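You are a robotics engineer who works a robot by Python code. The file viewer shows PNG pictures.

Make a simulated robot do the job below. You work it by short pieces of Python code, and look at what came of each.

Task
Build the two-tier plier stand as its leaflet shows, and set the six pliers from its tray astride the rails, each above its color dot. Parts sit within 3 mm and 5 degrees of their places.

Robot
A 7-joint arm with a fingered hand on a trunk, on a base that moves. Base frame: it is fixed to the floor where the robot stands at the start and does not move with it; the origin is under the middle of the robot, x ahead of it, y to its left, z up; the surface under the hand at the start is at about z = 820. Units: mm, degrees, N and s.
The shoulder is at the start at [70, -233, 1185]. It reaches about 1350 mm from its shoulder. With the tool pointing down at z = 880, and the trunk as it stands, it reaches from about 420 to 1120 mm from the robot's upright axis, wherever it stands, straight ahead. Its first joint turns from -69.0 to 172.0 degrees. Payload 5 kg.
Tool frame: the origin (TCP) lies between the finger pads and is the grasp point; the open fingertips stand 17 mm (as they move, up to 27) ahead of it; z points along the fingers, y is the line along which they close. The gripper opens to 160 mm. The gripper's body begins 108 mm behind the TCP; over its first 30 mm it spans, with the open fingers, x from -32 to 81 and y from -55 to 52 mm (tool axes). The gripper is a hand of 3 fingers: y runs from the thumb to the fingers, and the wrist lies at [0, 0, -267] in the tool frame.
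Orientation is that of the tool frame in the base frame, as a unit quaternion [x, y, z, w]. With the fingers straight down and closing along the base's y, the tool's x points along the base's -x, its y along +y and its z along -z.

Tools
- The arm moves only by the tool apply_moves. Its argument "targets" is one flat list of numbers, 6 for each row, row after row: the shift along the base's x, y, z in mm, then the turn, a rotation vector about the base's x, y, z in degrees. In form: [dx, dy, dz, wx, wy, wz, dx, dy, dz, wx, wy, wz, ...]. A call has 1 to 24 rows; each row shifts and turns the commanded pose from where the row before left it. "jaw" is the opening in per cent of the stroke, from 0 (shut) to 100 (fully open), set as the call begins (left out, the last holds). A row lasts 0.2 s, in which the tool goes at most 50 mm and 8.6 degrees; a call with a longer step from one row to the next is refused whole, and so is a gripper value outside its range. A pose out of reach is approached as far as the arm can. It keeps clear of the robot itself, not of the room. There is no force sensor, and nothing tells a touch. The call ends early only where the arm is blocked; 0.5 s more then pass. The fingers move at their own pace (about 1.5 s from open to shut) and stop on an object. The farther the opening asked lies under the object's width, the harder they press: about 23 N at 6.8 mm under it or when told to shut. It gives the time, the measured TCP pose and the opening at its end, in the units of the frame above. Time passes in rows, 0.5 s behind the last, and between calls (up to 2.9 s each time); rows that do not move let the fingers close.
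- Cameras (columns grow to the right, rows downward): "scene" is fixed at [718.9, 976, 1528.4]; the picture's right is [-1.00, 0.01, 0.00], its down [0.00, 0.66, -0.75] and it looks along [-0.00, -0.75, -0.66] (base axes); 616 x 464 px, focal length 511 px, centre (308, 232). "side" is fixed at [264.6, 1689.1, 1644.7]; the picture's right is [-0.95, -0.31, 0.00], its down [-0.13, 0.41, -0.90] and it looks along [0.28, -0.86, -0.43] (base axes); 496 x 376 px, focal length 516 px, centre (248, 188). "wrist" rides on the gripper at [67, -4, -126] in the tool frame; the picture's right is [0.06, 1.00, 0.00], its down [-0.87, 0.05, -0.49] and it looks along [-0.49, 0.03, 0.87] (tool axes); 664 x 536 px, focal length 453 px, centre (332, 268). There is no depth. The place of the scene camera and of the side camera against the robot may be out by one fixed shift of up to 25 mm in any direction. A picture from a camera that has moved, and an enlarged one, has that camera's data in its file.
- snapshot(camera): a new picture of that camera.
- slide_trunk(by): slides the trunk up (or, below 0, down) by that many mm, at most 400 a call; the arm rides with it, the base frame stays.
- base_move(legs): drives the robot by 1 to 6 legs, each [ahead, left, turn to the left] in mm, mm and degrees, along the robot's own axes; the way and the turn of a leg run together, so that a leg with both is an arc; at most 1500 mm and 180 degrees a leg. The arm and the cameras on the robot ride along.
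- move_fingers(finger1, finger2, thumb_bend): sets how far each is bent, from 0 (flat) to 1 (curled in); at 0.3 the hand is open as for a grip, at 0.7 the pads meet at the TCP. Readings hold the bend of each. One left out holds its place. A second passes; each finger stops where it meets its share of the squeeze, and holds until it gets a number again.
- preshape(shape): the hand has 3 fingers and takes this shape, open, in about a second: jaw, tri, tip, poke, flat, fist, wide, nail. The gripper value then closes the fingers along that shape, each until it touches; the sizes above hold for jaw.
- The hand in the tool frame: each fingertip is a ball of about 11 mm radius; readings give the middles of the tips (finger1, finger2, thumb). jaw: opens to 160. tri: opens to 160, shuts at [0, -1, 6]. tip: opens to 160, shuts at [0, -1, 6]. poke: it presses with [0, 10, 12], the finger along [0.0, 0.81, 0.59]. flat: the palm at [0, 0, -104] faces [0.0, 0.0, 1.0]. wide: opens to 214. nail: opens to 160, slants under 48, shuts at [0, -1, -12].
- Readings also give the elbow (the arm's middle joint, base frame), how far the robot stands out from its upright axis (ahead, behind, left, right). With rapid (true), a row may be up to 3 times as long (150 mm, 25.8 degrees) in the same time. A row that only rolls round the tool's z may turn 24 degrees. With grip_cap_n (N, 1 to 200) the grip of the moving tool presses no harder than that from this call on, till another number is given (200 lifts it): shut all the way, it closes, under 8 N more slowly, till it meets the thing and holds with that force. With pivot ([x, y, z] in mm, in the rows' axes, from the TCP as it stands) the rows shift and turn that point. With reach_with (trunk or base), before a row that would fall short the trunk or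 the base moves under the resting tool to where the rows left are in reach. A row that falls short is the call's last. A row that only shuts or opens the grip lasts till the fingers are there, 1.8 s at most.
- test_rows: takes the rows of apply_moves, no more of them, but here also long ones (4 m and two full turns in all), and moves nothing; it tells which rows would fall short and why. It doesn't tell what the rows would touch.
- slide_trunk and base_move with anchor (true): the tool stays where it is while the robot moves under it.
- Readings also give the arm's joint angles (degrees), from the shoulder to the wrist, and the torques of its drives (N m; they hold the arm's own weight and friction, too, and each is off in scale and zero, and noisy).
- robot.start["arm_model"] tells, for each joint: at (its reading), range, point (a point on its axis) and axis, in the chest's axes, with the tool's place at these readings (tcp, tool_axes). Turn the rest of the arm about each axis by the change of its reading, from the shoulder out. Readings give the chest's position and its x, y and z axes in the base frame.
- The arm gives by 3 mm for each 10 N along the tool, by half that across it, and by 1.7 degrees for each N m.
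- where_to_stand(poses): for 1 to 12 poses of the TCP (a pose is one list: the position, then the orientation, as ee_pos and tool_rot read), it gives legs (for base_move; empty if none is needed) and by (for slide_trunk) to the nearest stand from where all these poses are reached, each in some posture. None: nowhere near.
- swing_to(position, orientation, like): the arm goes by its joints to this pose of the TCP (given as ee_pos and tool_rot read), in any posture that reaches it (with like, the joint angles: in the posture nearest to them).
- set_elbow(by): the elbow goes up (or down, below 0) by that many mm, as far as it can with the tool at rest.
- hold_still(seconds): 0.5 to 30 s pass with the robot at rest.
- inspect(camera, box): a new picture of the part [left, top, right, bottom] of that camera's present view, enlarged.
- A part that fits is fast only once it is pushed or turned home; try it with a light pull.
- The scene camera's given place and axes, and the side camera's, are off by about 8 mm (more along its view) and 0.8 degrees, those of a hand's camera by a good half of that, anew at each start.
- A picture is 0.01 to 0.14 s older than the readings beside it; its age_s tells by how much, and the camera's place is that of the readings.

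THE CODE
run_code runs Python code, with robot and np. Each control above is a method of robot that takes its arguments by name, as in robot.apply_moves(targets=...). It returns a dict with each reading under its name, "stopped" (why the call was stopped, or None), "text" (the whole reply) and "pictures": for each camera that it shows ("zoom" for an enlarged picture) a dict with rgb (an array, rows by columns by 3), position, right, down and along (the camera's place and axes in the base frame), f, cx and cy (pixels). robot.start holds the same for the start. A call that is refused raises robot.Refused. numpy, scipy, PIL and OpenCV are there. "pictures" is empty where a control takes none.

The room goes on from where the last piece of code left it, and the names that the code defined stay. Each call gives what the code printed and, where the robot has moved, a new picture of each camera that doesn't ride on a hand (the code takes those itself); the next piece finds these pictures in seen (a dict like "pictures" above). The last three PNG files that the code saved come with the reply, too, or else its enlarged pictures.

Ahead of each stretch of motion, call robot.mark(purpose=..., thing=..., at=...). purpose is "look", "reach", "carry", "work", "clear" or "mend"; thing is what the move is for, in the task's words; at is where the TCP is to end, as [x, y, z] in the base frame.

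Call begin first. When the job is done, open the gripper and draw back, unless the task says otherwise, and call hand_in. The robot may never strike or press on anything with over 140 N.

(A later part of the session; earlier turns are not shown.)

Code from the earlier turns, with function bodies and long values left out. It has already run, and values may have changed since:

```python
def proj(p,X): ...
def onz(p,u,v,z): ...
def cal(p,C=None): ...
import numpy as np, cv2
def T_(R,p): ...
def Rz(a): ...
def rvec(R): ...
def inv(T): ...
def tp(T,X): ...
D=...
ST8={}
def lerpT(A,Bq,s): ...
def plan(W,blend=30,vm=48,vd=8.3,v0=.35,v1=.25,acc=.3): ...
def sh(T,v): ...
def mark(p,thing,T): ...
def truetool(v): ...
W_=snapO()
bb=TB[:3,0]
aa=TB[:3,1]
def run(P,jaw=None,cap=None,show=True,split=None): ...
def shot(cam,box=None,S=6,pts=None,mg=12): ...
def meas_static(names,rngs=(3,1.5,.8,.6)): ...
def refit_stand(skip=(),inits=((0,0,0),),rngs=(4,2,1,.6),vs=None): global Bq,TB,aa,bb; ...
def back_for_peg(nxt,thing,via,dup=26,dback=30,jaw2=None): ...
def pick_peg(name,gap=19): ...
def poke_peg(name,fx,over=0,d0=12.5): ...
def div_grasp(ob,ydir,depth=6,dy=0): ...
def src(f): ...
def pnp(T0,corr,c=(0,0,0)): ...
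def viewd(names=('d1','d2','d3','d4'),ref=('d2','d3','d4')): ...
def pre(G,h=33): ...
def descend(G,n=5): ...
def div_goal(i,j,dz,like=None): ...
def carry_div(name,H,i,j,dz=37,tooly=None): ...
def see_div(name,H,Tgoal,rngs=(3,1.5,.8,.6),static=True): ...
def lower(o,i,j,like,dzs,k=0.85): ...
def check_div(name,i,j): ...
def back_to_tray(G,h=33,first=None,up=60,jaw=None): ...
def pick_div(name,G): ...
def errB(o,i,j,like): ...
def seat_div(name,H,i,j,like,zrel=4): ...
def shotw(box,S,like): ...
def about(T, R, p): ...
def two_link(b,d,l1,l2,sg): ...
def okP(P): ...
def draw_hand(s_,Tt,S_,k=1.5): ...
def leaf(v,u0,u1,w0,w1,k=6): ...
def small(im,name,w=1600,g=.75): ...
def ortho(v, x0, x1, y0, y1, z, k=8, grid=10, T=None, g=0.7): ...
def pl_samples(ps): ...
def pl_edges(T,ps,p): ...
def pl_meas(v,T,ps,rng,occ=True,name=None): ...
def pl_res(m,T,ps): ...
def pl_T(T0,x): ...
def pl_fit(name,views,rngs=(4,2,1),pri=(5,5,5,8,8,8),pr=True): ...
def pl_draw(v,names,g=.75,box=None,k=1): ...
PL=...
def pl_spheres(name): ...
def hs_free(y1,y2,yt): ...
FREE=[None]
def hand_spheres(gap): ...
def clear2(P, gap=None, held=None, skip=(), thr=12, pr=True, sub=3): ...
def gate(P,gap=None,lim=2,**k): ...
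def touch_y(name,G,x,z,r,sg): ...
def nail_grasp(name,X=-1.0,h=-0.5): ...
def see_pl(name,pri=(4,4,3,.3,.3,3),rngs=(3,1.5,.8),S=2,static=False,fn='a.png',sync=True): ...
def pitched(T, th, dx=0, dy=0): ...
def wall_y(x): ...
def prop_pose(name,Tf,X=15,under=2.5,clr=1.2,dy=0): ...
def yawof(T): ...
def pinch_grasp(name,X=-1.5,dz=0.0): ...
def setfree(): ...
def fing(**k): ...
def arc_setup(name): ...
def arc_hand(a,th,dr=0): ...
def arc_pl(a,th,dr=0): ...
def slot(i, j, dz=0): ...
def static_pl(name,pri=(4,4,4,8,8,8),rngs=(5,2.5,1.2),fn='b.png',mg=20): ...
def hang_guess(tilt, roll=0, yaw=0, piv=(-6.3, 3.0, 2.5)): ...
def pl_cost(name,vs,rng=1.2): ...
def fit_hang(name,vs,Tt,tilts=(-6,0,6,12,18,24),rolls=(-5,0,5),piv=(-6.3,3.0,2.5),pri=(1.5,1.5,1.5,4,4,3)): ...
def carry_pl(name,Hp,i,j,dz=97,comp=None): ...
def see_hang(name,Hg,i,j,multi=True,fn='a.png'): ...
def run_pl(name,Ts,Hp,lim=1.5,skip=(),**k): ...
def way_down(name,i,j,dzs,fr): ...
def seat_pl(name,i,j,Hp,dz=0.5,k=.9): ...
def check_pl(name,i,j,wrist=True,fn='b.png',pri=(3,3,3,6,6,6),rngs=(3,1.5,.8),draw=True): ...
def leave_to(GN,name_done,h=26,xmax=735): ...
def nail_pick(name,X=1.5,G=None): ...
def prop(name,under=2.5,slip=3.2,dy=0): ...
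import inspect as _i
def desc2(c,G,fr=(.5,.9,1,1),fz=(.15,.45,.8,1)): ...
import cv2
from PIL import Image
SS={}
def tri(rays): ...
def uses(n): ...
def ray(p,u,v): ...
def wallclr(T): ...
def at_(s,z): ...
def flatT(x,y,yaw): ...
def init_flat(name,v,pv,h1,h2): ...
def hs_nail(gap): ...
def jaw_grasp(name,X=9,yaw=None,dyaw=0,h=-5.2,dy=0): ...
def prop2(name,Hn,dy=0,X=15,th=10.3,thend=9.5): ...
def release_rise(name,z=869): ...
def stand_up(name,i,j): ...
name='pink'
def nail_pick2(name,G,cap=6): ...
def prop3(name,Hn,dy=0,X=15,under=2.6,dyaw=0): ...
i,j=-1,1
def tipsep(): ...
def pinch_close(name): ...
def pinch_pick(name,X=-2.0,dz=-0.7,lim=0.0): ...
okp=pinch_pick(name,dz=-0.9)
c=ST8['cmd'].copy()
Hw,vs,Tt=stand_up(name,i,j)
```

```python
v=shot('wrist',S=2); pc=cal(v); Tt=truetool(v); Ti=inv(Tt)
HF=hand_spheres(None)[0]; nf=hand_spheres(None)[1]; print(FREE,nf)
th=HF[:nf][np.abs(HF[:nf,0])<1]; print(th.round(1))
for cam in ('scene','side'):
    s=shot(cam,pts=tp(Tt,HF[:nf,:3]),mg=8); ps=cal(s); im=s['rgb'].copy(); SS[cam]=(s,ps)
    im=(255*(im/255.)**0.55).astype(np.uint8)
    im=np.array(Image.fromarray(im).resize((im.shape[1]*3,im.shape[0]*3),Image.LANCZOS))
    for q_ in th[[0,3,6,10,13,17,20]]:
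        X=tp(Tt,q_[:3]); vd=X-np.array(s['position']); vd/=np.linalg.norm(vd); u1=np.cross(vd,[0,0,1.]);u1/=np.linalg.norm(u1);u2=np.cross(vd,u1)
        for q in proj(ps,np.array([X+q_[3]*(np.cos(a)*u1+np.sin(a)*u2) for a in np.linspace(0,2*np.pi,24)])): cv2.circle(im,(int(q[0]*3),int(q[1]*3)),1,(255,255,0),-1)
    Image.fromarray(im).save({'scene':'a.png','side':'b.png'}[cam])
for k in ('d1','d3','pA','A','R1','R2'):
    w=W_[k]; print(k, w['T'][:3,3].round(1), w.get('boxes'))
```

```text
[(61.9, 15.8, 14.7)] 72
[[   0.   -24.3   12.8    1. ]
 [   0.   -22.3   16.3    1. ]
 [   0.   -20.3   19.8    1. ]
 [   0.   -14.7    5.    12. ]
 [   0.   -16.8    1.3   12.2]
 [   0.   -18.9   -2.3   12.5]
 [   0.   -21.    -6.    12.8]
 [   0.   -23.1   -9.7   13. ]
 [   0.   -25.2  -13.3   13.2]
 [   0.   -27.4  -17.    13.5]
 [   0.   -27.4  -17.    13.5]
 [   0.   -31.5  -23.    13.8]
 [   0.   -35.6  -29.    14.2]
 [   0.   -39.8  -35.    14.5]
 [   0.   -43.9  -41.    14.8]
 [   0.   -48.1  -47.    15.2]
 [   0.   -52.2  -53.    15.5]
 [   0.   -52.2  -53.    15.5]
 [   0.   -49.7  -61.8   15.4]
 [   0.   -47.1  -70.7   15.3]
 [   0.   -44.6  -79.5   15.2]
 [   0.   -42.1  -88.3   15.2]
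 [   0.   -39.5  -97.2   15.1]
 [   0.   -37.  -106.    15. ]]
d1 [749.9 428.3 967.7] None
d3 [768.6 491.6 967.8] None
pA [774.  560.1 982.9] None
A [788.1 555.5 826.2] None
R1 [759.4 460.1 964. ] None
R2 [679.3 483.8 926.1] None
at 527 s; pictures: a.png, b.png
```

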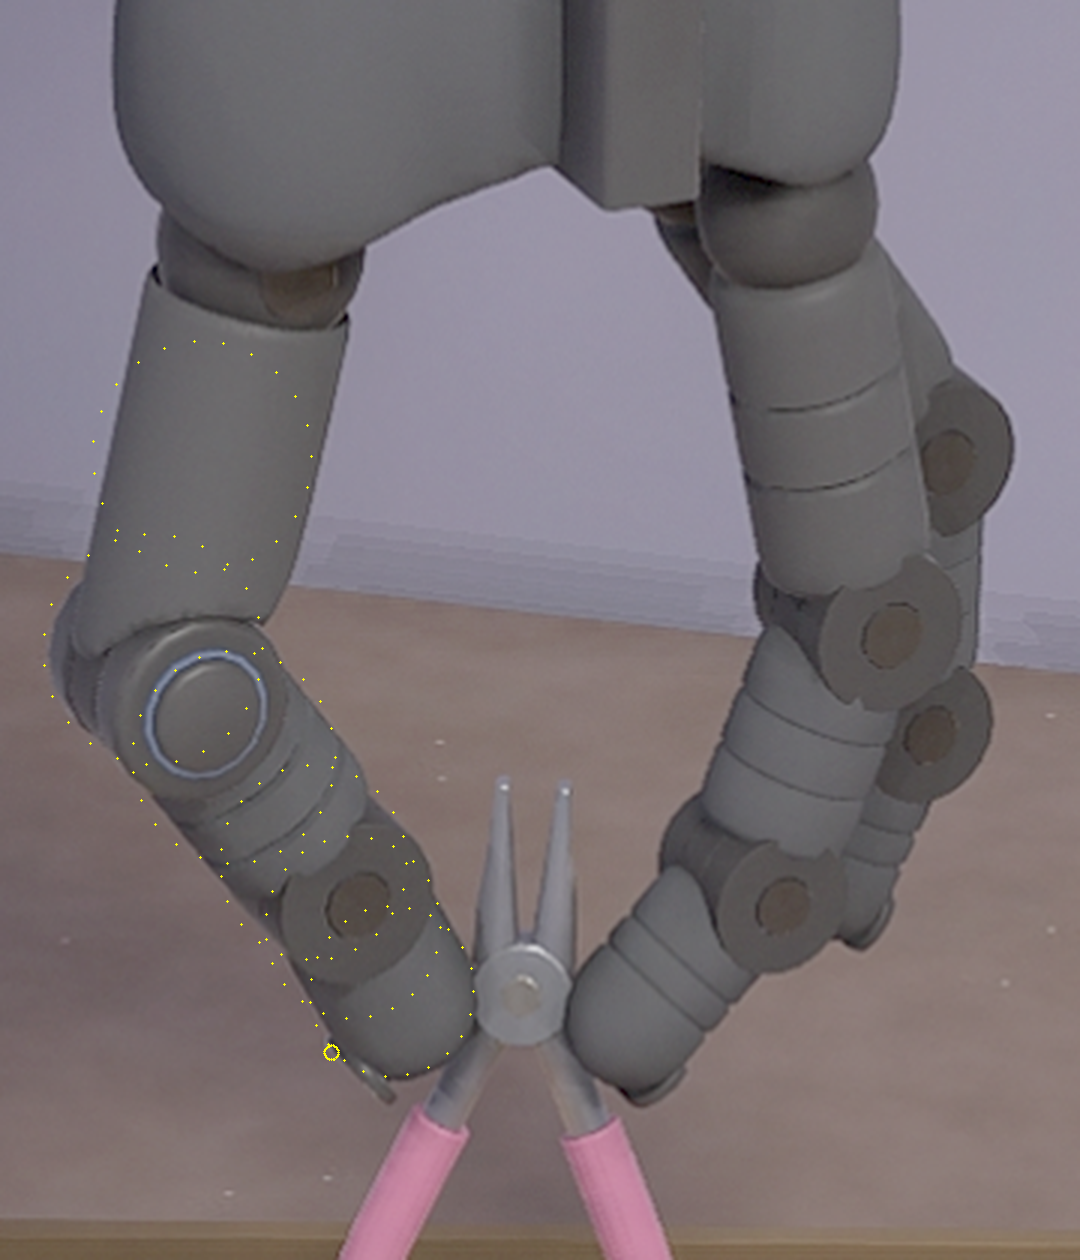

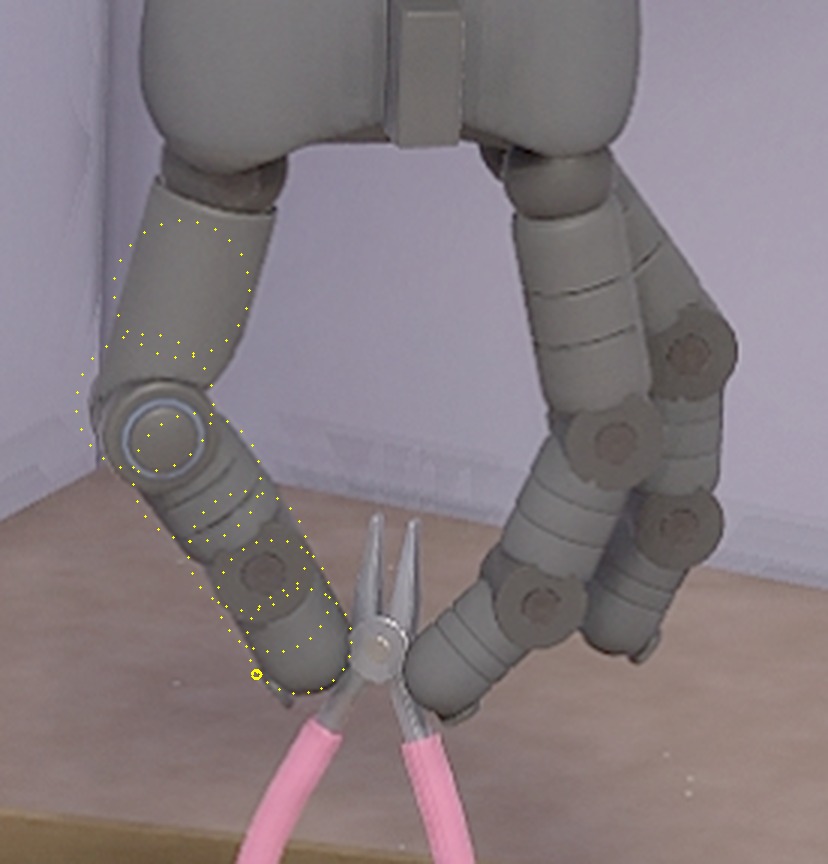

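```python
for nm,q1,q2,x in (('th dist',(358,904),(263,571),-12),('th mid',(206,713),(163,438),-17),('f2 dist',(783,906),(542,604),-26),('f2 mid',(892,635),(616,441),-27),('f1 dist',(931,735),(681,526),4),('f1 mid',(948,461),(689,352),3),('pivot face',(522,994),(378,650),-10)):
    X=tri([ray(SS['scene'][1],q1[0]/3,q1[1]/3),ray(SS['side'][1],q2[0]/3,q2[1]/3)])
    a,d=ray(SS['scene'][1],q1[0]/3,q1[1]/3); a=tp(Ti,a); d=Ti[:3,:3]@d
    a2,d2=ray(SS['side'][1],q2[0]/3,q2[1]/3); a2=tp(Ti,a2); d2=Ti[:3,:3]@d2
    print(nm,tp(Ti,X).round(1),' scene',(a+d*(x-a[0])/d[0]).round(1),' side',(a2+d2*(x-a2[0])/d2[0]).round(1))
print(tp(Hw,np.array([0,0,3.75])).round(1))
for nm,(u,w),xs in (('f1 dist',(1192,435),(26,)),('f2 dist',(867,580),(-4,)),('th dist',(468,482),(12,)),('th mid',(180,592),(16,17,18))):
    a,d=ray(pc,u,w); a=tp(Ti,a); d=Ti[:3,:3]@d
    print(nm,[ (a+d*(x-a[0])/d[0]).round(1).tolist() for x in xs])
print(W_['d3'].keys(), D.keys() if hasattr(D,'keys') else D)
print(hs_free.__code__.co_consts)
```

```text
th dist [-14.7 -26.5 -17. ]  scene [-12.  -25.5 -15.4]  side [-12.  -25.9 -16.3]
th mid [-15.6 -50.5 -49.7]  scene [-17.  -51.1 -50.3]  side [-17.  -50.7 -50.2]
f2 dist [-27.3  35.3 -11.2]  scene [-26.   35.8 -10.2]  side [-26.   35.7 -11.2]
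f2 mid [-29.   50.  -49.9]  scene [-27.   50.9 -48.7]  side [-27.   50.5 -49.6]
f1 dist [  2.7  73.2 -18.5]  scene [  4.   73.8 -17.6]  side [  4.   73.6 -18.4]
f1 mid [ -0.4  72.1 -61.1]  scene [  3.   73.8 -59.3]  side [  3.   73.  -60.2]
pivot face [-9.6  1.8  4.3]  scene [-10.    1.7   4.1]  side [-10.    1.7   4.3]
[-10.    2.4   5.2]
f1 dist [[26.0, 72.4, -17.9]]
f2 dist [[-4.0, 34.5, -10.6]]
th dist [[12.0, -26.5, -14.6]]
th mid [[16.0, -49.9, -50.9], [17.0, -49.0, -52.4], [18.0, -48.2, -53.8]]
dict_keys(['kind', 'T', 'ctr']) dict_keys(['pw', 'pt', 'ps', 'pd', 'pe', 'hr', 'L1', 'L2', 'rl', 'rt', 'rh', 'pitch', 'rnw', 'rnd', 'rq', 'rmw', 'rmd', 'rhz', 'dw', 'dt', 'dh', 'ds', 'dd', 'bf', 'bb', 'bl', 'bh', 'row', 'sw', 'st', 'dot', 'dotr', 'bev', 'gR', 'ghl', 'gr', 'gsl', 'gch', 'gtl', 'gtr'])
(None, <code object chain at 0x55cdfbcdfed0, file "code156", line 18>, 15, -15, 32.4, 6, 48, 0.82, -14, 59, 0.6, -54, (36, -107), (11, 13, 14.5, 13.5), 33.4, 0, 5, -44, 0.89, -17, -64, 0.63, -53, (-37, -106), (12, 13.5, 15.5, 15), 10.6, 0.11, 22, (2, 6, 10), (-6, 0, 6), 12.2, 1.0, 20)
at 527 s; pictures: none, as the robot has not moved
```

```python
_hs_free_old=hs_free; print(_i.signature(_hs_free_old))
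def hs_free(*a):
    y1,y2,yt=a if len(a)==3 else a[0]
    S=[]
    def seg(a,b,r0,r1,n):
        for t in np.linspace(0,1,n): S.append([*(np.array(a)*(1-t)+np.array(b)*t),r0*(1-t)+r1*t])
    def disc(c,r,hw):
        for sx in (-1,1):
            for a in np.linspace(0,2*np.pi,12,endpoint=False): S.append([c[0]+sx*(hw-2),c[1]+(r-2)*np.cos(a),c[2]+(r-2)*np.sin(a),2.1])
    for x,y in ((15,y1),(-15,y2)):
        k=(y-15.8)/46.2
        t=np.array((x,y,7)); j=np.array((x,35+38*k,-10.6-7.4*k)); m=(x,50.3+22.7*k,-49-11*k)
        seg(t,j,11,10.5,6); seg(j,m,10.5,11.5,8); seg(m,(x,36,-107),12,13.5,7); disc(j,10,11); disc(m,11.3,12)
        u=(t-j)/np.linalg.norm(t-j); n=np.array([0,u[2],-u[1]])
        for a_ in (10.5,3):
            for dx in(-3,3): S.append([*(t+u*a_+n*(7.5 if a_>5 else 11)+[dx,0,0]),1.0])
    k=yt-14.7
    t=np.array((0,-yt,5.5)); j=np.array((0,-26.3-.87*k,-15.5-.1*k)); m=np.array((0,-50.3-.62*k,-50.5-.2*k))
    seg(t,j,12,12,6); seg(j,m,12,13,8); seg(m,(0,-37,-106),13.8,15,7); disc(j,11.3,12); disc(m,13.3,14.5)
    for sx in(-1,1): S.append([sx*10,m[1],m[2],7])
    u=(t-j)/np.linalg.norm(t-j); n=np.array([0,-u[2],u[1]])
    for a_ in (11,3):
        for dx in(-3,3): S.append([*(t+u*a_+n*(8.5 if a_>5 else 12)+[dx,0,0]),1.0])
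    n_=len(S); o=_hs_free_old(*a_args(a0=(y1,y2,yt)))
    return np.vstack([np.array(S),o[0][o[1]:]]),n_
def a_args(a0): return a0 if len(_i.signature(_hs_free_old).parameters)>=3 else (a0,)
print(hand_spheres(None)[0].shape)
print({k:D[k] for k in ('dw','dt','dh','row','pitch','gR','ghl')})
print(hang_guess(10,0,0).round(2)); print(hang_guess(10,0,-7).round(2)); print(hang_guess(10,-4,0).round(2))
```

```text
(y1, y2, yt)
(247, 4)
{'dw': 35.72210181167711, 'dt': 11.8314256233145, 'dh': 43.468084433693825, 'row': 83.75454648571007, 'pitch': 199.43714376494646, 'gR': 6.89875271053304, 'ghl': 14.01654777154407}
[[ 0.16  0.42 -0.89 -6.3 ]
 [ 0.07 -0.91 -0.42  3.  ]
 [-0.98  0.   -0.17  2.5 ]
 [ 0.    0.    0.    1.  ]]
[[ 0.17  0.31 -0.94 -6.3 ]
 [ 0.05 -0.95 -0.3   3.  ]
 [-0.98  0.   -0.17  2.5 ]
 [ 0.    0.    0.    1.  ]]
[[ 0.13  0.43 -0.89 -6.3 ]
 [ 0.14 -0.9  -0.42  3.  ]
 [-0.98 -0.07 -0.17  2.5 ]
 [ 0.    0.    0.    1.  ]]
at 527 s; pictures: none, as the robot has not moved
```

```python
sv=FREE[0]
FREE[0]=(62,22,19)
for jj in (1,0,-1):
  for tilt in (0,5,10):
    for roll in (-7,-2,5,10,15):
        H=hang_guess(tilt,roll,-3,piv=(-6,3.5,4.5)); G=slot(-1,jj)@inv(H)
        o=clear2([sh(G,[0,0,40]),G],thr=12,pr=False,skip=(name,),sub=5); print(jj,tilt,roll,{k:x[0] for k,x in o.items()})
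FREE[0]=sv
```

```text
1 0 -7 {'white': 0.6, 'A': 10.6, 'R2': 8.9, 'pA': 9.8}
1 0 -2 {'white': 4.3, 'R2': 8.5}
1 0 5 {'white': 11.2, 'R2': 7.3}
1 0 10 {'R2': 6.3}
1 0 15 {'R2': 5.4}
1 5 -7 {'white': 3.3, 'pA': 6.5, 'A': 7.6, 'R2': 8.8}
1 5 -2 {'white': 5.9, 'R2': 8.5, 'pA': 10.0}
1 5 5 {'white': 12.0, 'R2': 7.2}
1 5 10 {'R2': 6.3}
1 5 15 {'R2': 5.4}
1 10 -7 {'white': 7.4, 'A': 5.0, 'pA': 3.2, 'R1': 11.3, 'R2': 8.7}
1 10 -2 {'white': 9.2, 'A': 10.9, 'R2': 8.5, 'pA': 7.3}
1 10 5 {'R2': 7.2}
1 10 10 {'R2': 6.3}
1 10 15 {'R2': 5.3}
0 0 -7 {'blue': 4.0, 'd3': -1.4, 'R2': 8.9}
0 0 -2 {'blue': 7.3, 'd3': 2.8, 'R2': 8.5}
0 0 5 {'R2': 7.3, 'd3': 10.7}
0 0 10 {'R2': 6.3}
0 0 15 {'R2': 5.4}
0 5 -7 {'blue': 7.5, 'd3': -5.7, 'R2': 8.8}
0 5 -2 {'blue': 10.8, 'd3': -0.8, 'd4': 11.9, 'R2': 8.5}
0 5 5 {'R2': 7.2, 'd3': 7.8, 'd4': 11.6}
0 5 10 {'R2': 6.3, 'd4': 11.6}
0 5 15 {'R2': 5.4, 'd4': 11.7}
0 10 -7 {'d3': -8.6, 'd4': 10.8, 'blue': 11.1, 'R1': 11.4, 'R2': 8.7}
0 10 -2 {'d3': -3.4, 'd4': 11.0, 'R2': 8.5}
0 10 5 {'d3': 5.5, 'R2': 7.2, 'd4': 11.0}
0 10 10 {'R2': 6.3, 'd4': 11.0}
0 10 15 {'R2': 5.3, 'd4': 11.1}
-1 0 -7 {'red': 2.9, 'd1': -1.3, 'd2': 11.9, 'R2': 8.8}
-1 0 -2 {'red': 6.2, 'd1': 2.9, 'd2': 11.9, 'R2': 8.5}
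-1 0 5 {'R2': 7.2, 'd1': 10.9, 'd2': 11.6, 'pDp': 8.6}
-1 0 10 {'R2': 6.3, 'pDp': 6.4, 'd2': 11.6}
-1 0 15 {'R2': 5.4, 'pDp': 4.5, 'd2': 11.5}
-1 5 -7 {'red': 6.4, 'd1': -5.6, 'd2': 11.5, 'R2': 8.7}
-1 5 -2 {'red': 9.8, 'd1': -0.6, 'd2': 11.3, 'R2': 8.5}
-1 5 5 {'R2': 7.2, 'd1': 8.0, 'd2': 11.0, 'pDp': 10.8}
-1 5 10 {'R2': 6.3, 'd2': 11.0, 'pDp': 8.3}
-1 5 15 {'R2': 5.4, 'pDp': 6.1, 'd2': 11.1}
-1 10 -7 {'d1': -8.2, 'red': 10.2, 'd2': 10.2, 'R1': 11.5, 'R2': 8.7}
-1 10 -2 {'d1': -3.1, 'd2': 10.4, 'R2': 8.4}
-1 10 5 {'d1': 5.8, 'd2': 10.4, 'R2': 7.2}
-1 10 10 {'R2': 6.2, 'd2': 10.3, 'pDp': 10.7}
-1 10 15 {'R2': 5.3, 'd2': 10.5, 'pDp': 8.2}
at 527 s; pictures: none, as the robot has not moved
```

```python
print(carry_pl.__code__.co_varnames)
c=ST8['cmd'].copy()
def carry_front(name,Hp,i,j,dz=100):
    c=ST8['cmd'].copy()
    G=sh(slot(i,j),[0,0,dz])@inv(hang_guess(0,0,0,piv=Hp[:3,3]))
    top=G[2,3]+22
    A1=sh(c,[-4,25,50]); Bq=lerpT(c,G,.7); Bq[:3,3]=G[:3,3]-aa*((j+1)*66+150)-bb*8; Bq[2,3]=top
    Cq=G.copy(); Cq[:3,3]=G[:3,3]-aa*20; Cq[2,3]=top
    P=plan([c,A1,Bq,Cq,G],blend=45,v0=.2,v1=.12,acc=.16,vm=46); print(len(P))
    gate(P[1:],held=(name,Hp),lim=6,thr=25); return P
print(aa,bb)
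P=carry_front(name,Hw,i,j)
for T in P[::2]+[P[-1]]: print(T[:3,3].round(0), round(yawof(T),1), T[:3,2].round(2))
```

```text
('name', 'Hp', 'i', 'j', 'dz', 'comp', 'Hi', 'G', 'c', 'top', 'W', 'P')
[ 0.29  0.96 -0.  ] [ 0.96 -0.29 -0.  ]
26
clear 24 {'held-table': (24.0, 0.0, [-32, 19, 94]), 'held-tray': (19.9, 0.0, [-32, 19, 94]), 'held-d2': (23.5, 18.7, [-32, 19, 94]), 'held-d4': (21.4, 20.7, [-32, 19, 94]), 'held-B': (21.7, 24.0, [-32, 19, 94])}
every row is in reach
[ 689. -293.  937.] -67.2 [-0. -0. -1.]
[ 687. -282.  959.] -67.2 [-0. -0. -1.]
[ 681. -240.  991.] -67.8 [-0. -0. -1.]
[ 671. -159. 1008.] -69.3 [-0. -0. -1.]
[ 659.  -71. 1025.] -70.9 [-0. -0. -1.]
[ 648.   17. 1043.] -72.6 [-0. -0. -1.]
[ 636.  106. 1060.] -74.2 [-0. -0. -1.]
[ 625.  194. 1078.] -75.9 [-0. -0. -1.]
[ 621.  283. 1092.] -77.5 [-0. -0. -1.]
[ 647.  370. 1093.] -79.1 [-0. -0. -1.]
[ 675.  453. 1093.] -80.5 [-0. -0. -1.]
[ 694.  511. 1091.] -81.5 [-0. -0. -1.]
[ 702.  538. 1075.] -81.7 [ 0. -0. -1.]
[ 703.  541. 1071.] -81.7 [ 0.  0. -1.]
at 527 s; pictures: scene, side
```

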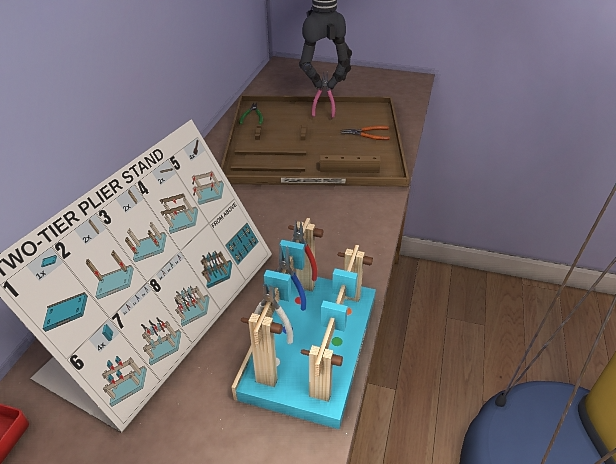

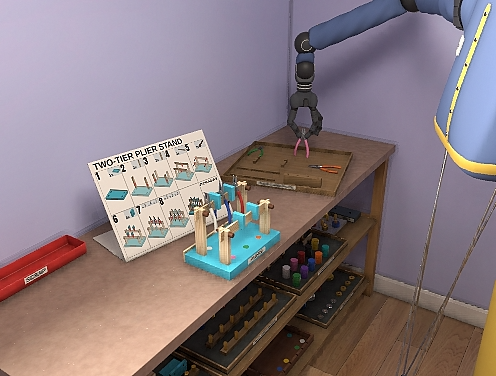

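```python
def carry_front(name,Hp,i,j,dz=100,roll=0):
    c=ST8['cmd'].copy()
    G=sh(slot(i,j),[0,0,dz])@inv(hang_guess(0,roll,0,piv=Hp[:3,3]))
    top=G[2,3]+22
    A1=sh(c,[-4,25,50]); Bq=lerpT(c,G,.7); Bq[:3,3]=G[:3,3]-aa*((j+1)*66+150)+bb*40; Bq[2,3]=top+6
    Cq=G.copy(); Cq[:3,3]=G[:3,3]-aa*20; Cq[2,3]=top
    P=plan([c,A1,Bq,Cq,G],blend=45,v0=.2,v1=.12,acc=.16,vm=46); print(len(P))
    gate(P[1:],held=(name,Hp),lim=6,thr=25); return P
P=carry_front(name,Hw,i,j)
print([int(T[0,3]) for T in P])
run(P)
Hw,vs,Tt=see_hang(name,Hw,i,j)
```

```text
26
clear 24 {'held-table': (23.9, 0.0, [-32, 19, 94]), 'held-tray': (19.8, 0.0, [-32, 19, 94]), 'held-C': (14.3, 16.7, [-8, -28, 93]), 'held-R1': (23.3, 16.3, [-8, -28, 93]), 'held-pC': (11.6, 17.0, [-8, -28, 93]), 'held-red': (24.3, 17.7, [-8, -28, 93]), 'held-d1': (17.9, 18.3, [-6, -28, 83]), 'held-d2': (24.1, 18.3, [-32, 19, 94]), 'held-d4': (21.2, 20.7, [-32, 19, 94]), 'held-B': (21.7, 24.0, [-32, 19, 94])}
every row is in reach
[688, 687, 686, 685, 683, 681, 679, 677, 675, 673, 671, 669, 667, 666, 664, 662, 664, 669, 675, 681, 687, 692, 696, 699, 702, 703]
t 533.1 ee [702.7, 541.0, 1072.2] gap 63.1 q [100, 16, -113, 104, -68, 5, -1] elbow [683, 144, 1591] stop None
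  rows 25 off [-0.56 -0.05  0.81] [ 0.07  0.09 -0.01] tq [51.18, -1.69, 17.11, -2.63, 0.34, 0.66, -0.22]
true-cmd [ 0.8 -2.2  1. ]
pink fit [ 0.09 -0.24 -0.15  0.33  0.07  0.21] [(98, 0.11), (102, 0.1), (104, 0.11)]
  inliers 279 (0, -5) pivot in tool [-5.1  2.5  5.7] turn from ideal hang (own axes: about length, width, face) [-1.3  4.4 -1.3]
from its place (back,left,up): [  3.8   -1.96 101.16] turn [ 4.39 -1.34 -1.41]
at 533 s; pictures: scene, side, b.png, a.png
```

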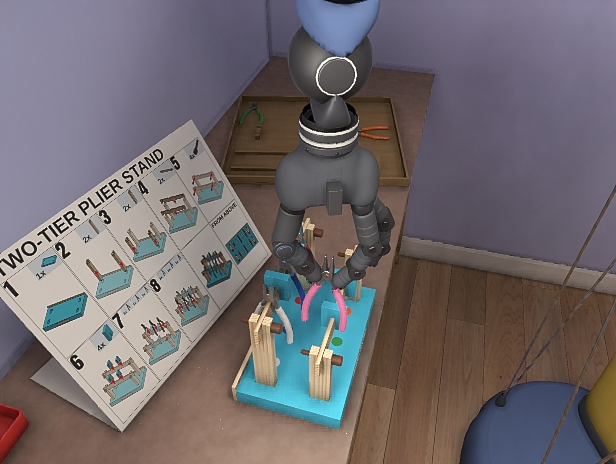

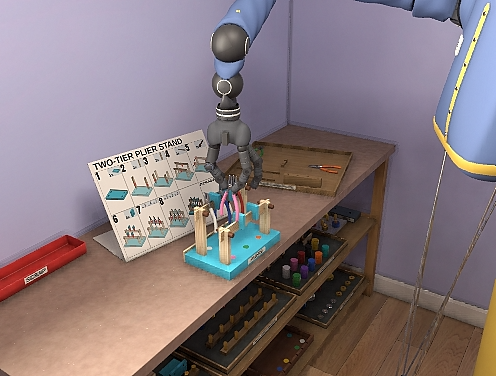

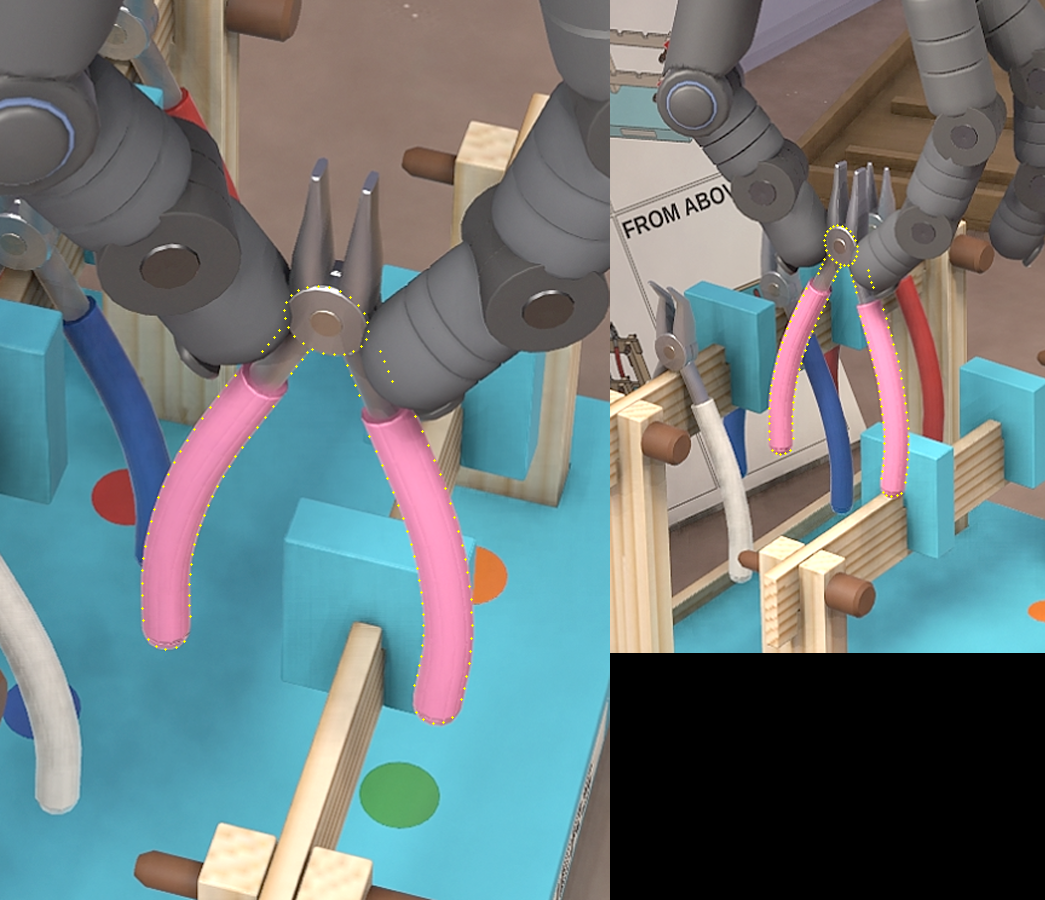

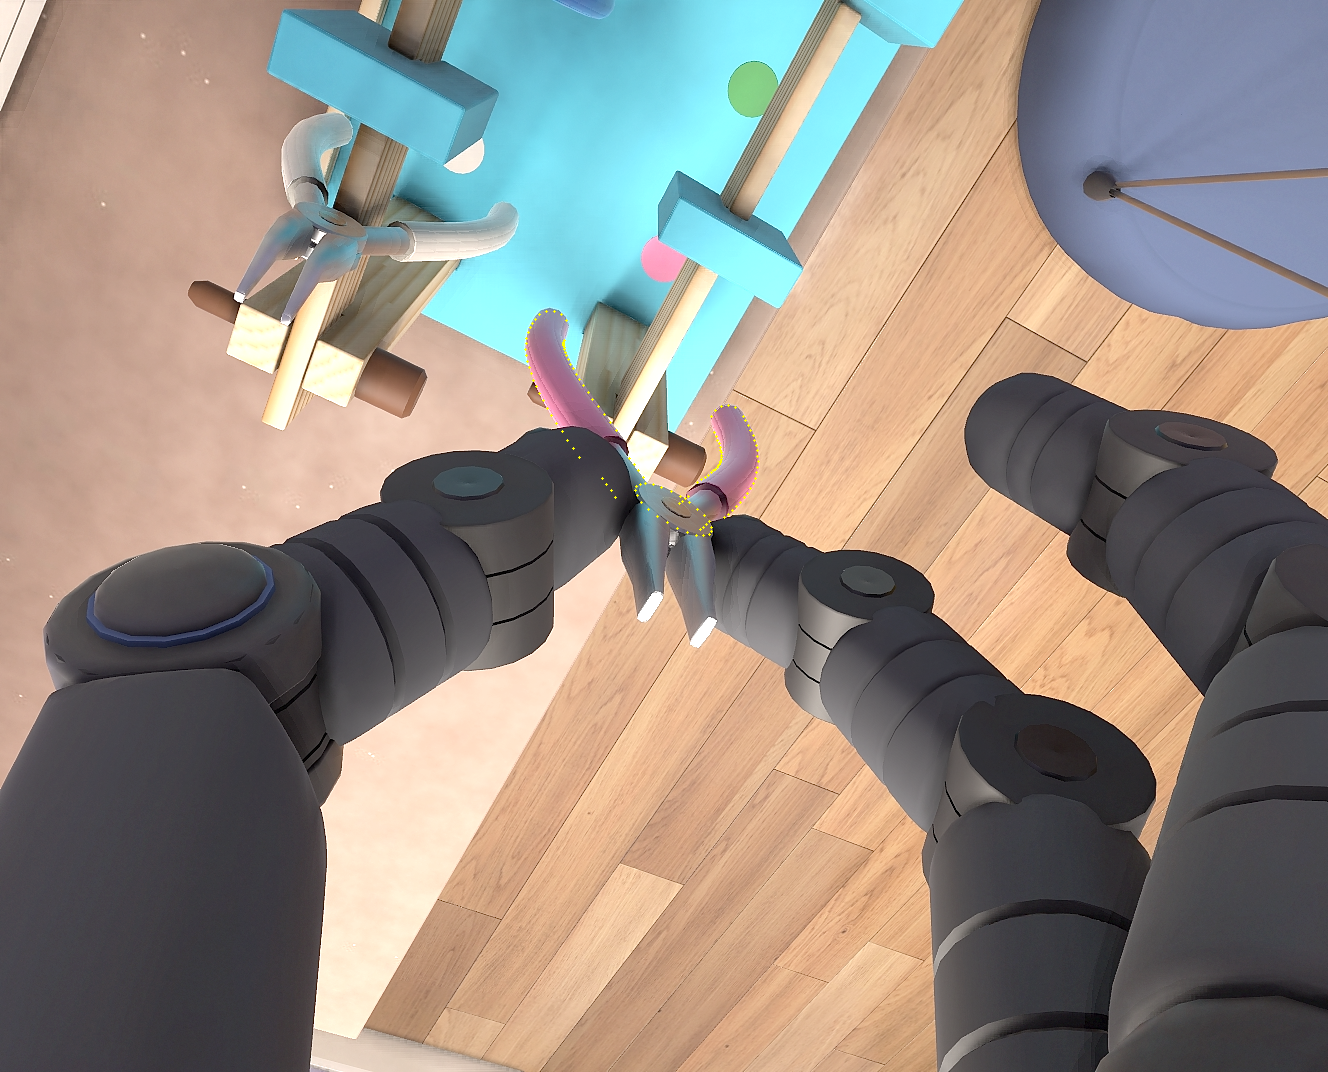

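```python
Sw=pl_spheres('white'); print(Sw[Sw[:,0]>20].round(1)[-10:])
v=vs[0]; pc=cal(v)
for q in ((240,298),(286,320)):
    for z in (1028,1031,1034): print(tp(inv(PL['white']['T']),onz(pc,*q,z)).round(1),end=' ')
    print()
nose=np.array([[x,s*5,z,r] for s in(-1,1) for x,z,r in((18,.5,3),(23,2.5,2.6),(27,6,2.2),(30,11,1.8))])
Nw=np.c_[tp(PL['white']['T'],nose[:,:3]),nose[:,3]]
def clr_to(Tl,N):
    HF=hand_spheres(None)[0]; Q=tp(Tl,HF[:,:3]); d=np.linalg.norm(Q[:,None]-N[None,:,:3],axis=2)-HF[:,3,None]-N[None,:,3]; return d.min().round(1)
sv=FREE[0]
for yt in (14.7,19,23):
    FREE[0]=(62,22,yt)
    for f in (1,0):
        H=Hw if f else Hw@T_(Rz(4),[0,0,0])
        G=slot(i,j)@inv(H)
        print(yt,f,G[:3,2].round(2),[clr_to(sh(G,[0,0,z]),Nw) for z in (0,6,12,20,30,45,60)],clear2([sh(G,[0,0,60]),G],thr=12,pr=False,skip=(name,),sub=10))
FREE[0]=sv
```

```text
[[21.3  4.8  1.3  2.1]
 [23.5  4.9  2.5  2. ]
 [25.6  5.   4.2  1.8]
 [27.8  5.1  6.3  1.6]
 [30.   5.3  8.9  1.5]
 [21.3 -4.8  1.3  2.1]
 [23.5 -4.9  2.5  2. ]
 [25.6 -5.   4.2  1.8]
 [27.8 -5.1  6.3  1.6]
 [30.  -5.3  8.9  1.5]]
[25.7  5.  11.1] [28.7  4.1  9.8] [31.7  3.1  8.5] 
[25.5 -4.1 11.4] [28.5 -4.8 10.1] [31.5 -5.6  8.8] 
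14.7 1 [-0.04 -0.07 -1.  ] [np.float64(13.6), np.float64(11.9), np.float64(10.9), np.float64(11.7), np.float64(15.3), np.float64(25.0), np.float64(35.6)] {'R2': (5.6, 1.0, [0, -15, 6])}
14.7 0 [ 0.02 -0.09 -1.  ] [np.float64(16.0), np.float64(14.6), np.float64(14.6), np.float64(15.8), np.float64(20.5), np.float64(30.3), np.float64(38.4)] {'R2': (6.3, 1.0, [0, -15, 6])}
19 1 [-0.04 -0.07 -1.  ] [np.float64(12.0), np.float64(10.4), np.float64(9.6), np.float64(10.2), np.float64(14.5), np.float64(24.4), np.float64(33.2)] {'white': (11.2, 0.8, [12, -64, -51]), 'R2': (8.9, 1.0, [0, -19, 6]), 'pA': (10.4, 1.0, [0, -40, -31])}
19 0 [ 0.02 -0.09 -1.  ] [np.float64(14.3), np.float64(12.9), np.float64(13.3), np.float64(14.4), np.float64(19.3), np.float64(29.7), np.float64(35.1)] {'R2': (9.4, 1.0, [-15, 22, 7])}
23 1 [-0.04 -0.07 -1.  ] [np.float64(10.8), np.float64(9.4), np.float64(8.8), np.float64(9.3), np.float64(13.3), np.float64(24.0), np.float64(30.1)] {'white': (10.7, 0.8, [12, -67, -52]), 'pA': (8.3, 1.0, [0, -43, -32]), 'R2': (10.1, 1.0, [-15, 22, 7])}
23 0 [ 0.02 -0.09 -1.  ] [np.float64(12.9), np.float64(11.7), np.float64(11.9), np.float64(13.5), np.float64(18.3), np.float64(28.1), np.float64(32.2)] {'R2': (9.4, 1.0, [-15, 22, 7]), 'pA': (11.4, 1.0, [0, -40, -27])}
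at 533 s; pictures: none, as the robot has not moved
```

```python
Ts=way_down(name,i,j,(94,78,54,30,14,6),(.35,.8,1,1,1,1))
run_pl(name,Ts,Hw)
Hw,vs,Tt=see_hang(name,Hw,i,j,multi=False)
e=inv(slot(i,j))@PL[name]['T']
if np.linalg.norm(e[1:3,3])<2.5 and 3<e[0,3]<9:
    seat_pl(name,i,j,Hw,dz=0.0)
    Hw,vs,Tt=see_hang(name,Hw,i,j,multi=False)
```

```text
clear 6 {'held-R2': (2.5, 6.0, [-2, -6, 19]), 'R2': (9.1, 6.0, [-15, 16, 7])}
every row is in reach
every row is in reach
t 534.7 ee [699.3, 544.3, 977.4] gap 63.1 q [94, 11, -117, 96, -67, 4, -5] elbow [688, 188, 1530] stop None
  rows 6 off [-1.58 -0.75  1.1 ] [0.21 0.13 0.04] tq [52.52, -1.82, 15.76, 0.66, 0.18, 0.69, -0.37]
true-cmd [ 0.1 -2.2  1.2]
pink fit [ 0.09 -0.08 -0.03  1.23 -0.36 -0.15] [(96, 0.1), (72, 0.1), (58, 0.09)]
  pivot in tool [-5.   2.4  5.7] [-1.4  5.6 -1.3]
from its place (back,left,up): [-0.74 -0.1   6.12] turn [ 1.42  0.13 -0.09]
clear 3 {'R2': (5.3, 3.0, [-15, 16, 7]), 'held-R2': (0.1, 3.0, [-3, -3, 14])}
every row is in reach
every row is in reach
t 535.5 ee [700.8, 545.5, 971.7] gap 63.1 q [94, 11, -117, 96, -67, 4, -6] elbow [690, 188, 1525] stop None
  rows 3 off [-0.74  0.56  1.52] [0.21 0.13 0.04] tq [52.78, -1.25, 17.55, -2.56, 0.04, 0.52, -0.43]
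true-cmd [ 0.8 -1.7  1.3]
pink fit [-0.14  0.04 -0.2   0.18 -0.19  0.2 ] [(84, 0.11), (68, 0.14), (50, 0.06)]
  pivot in tool [-5.1  2.5  5.9] [-1.2  5.9 -1.4]
from its place (back,left,up): [ 0.38  0.73 -0.14] turn [ 1.75 -0.1   0.11]
at 536 s; pictures: scene, side, b.png, a.png
```

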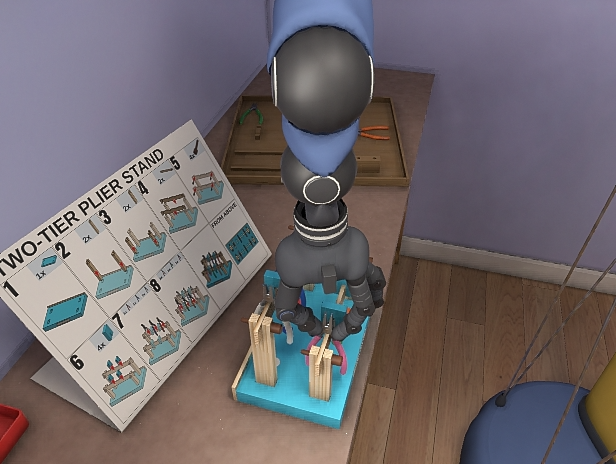

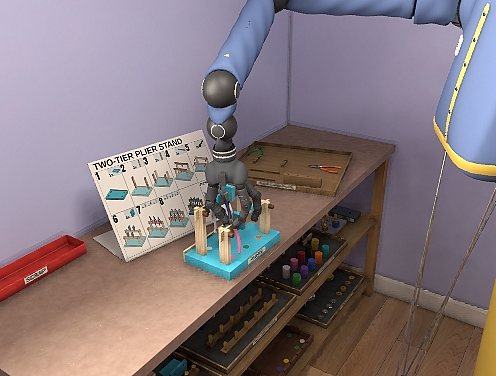

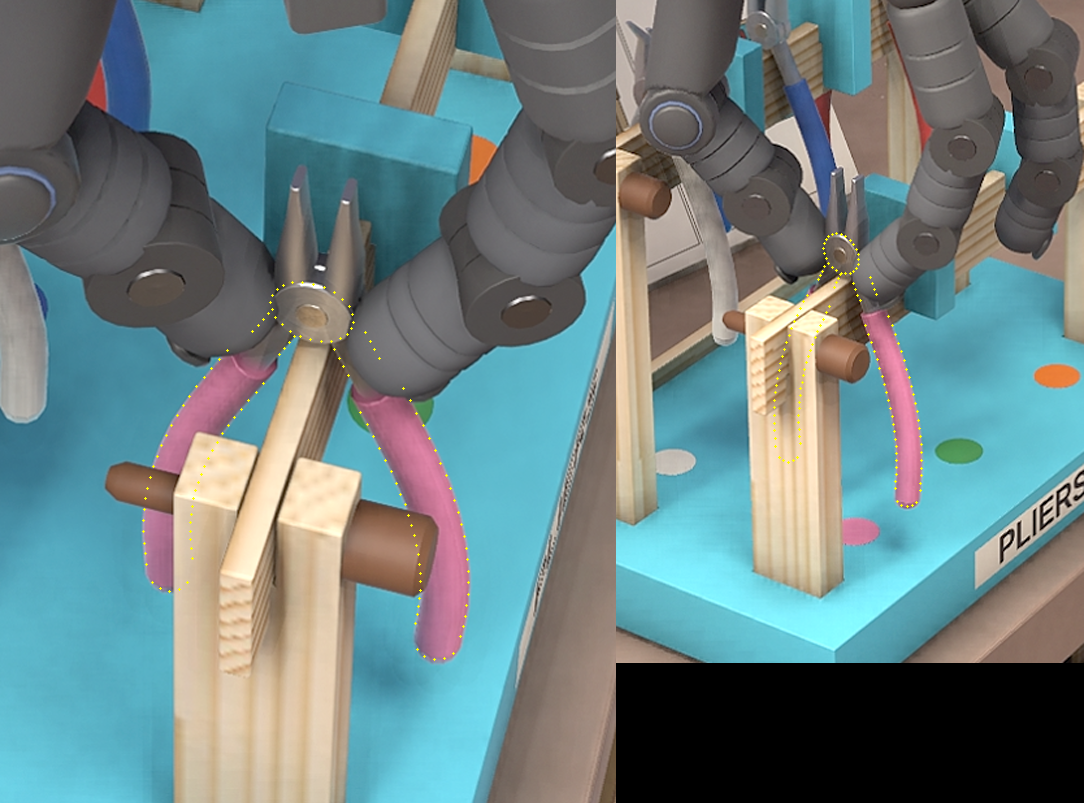

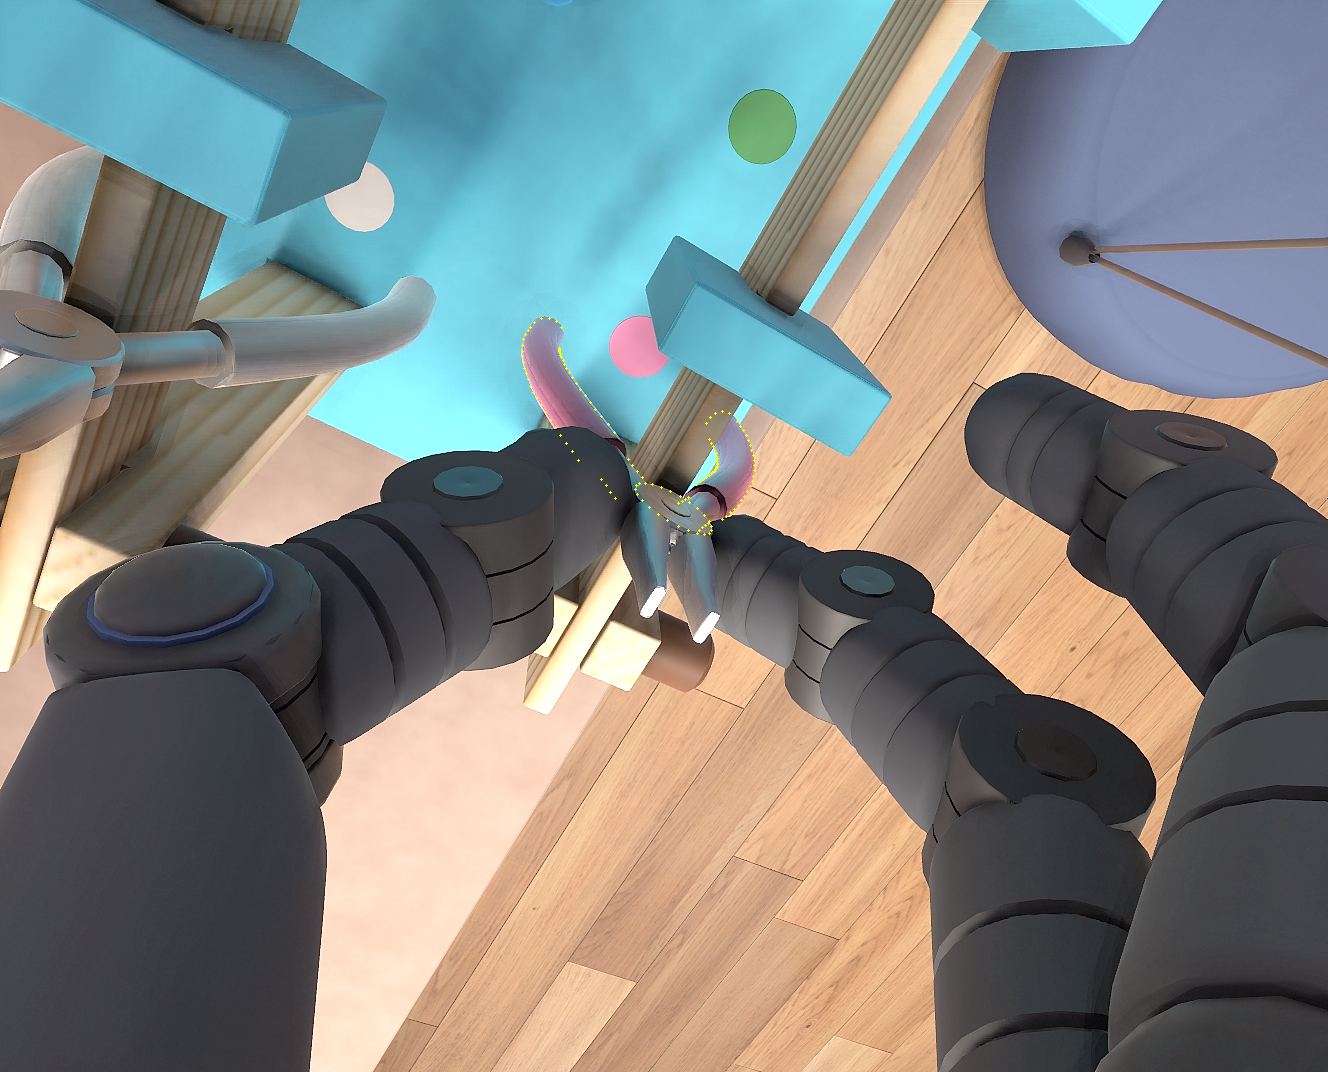

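```python
TRUEOFF=Tt[:3,3]-ST8['cmd'][:3,3]
mark('clear',name+' pliers',sh(ST8['cmd'],[0,0,60]))
fing(finger2=0.635,thumb_bend=0.645); setfree()
check_pl(name,i,j)
```

```text
tips [[14.9, 61.9, 6.2], [-15.2, 21.9, 7.5], [0.5, -21.9, 4.9]] [0.44, 0.64, 0.65] None t 536.8
pink fit [-0.21  0.84 -0.52 -1.8   0.21  0.42] [(75, 0.18), (58, 0.09), (101, 0.1)]
from its place (back,left,up): [ 0.    1.16 -0.67] turn [-0.03 -0.41  0.54]
at 537 s; pictures: scene, side, b.png, a.png
```

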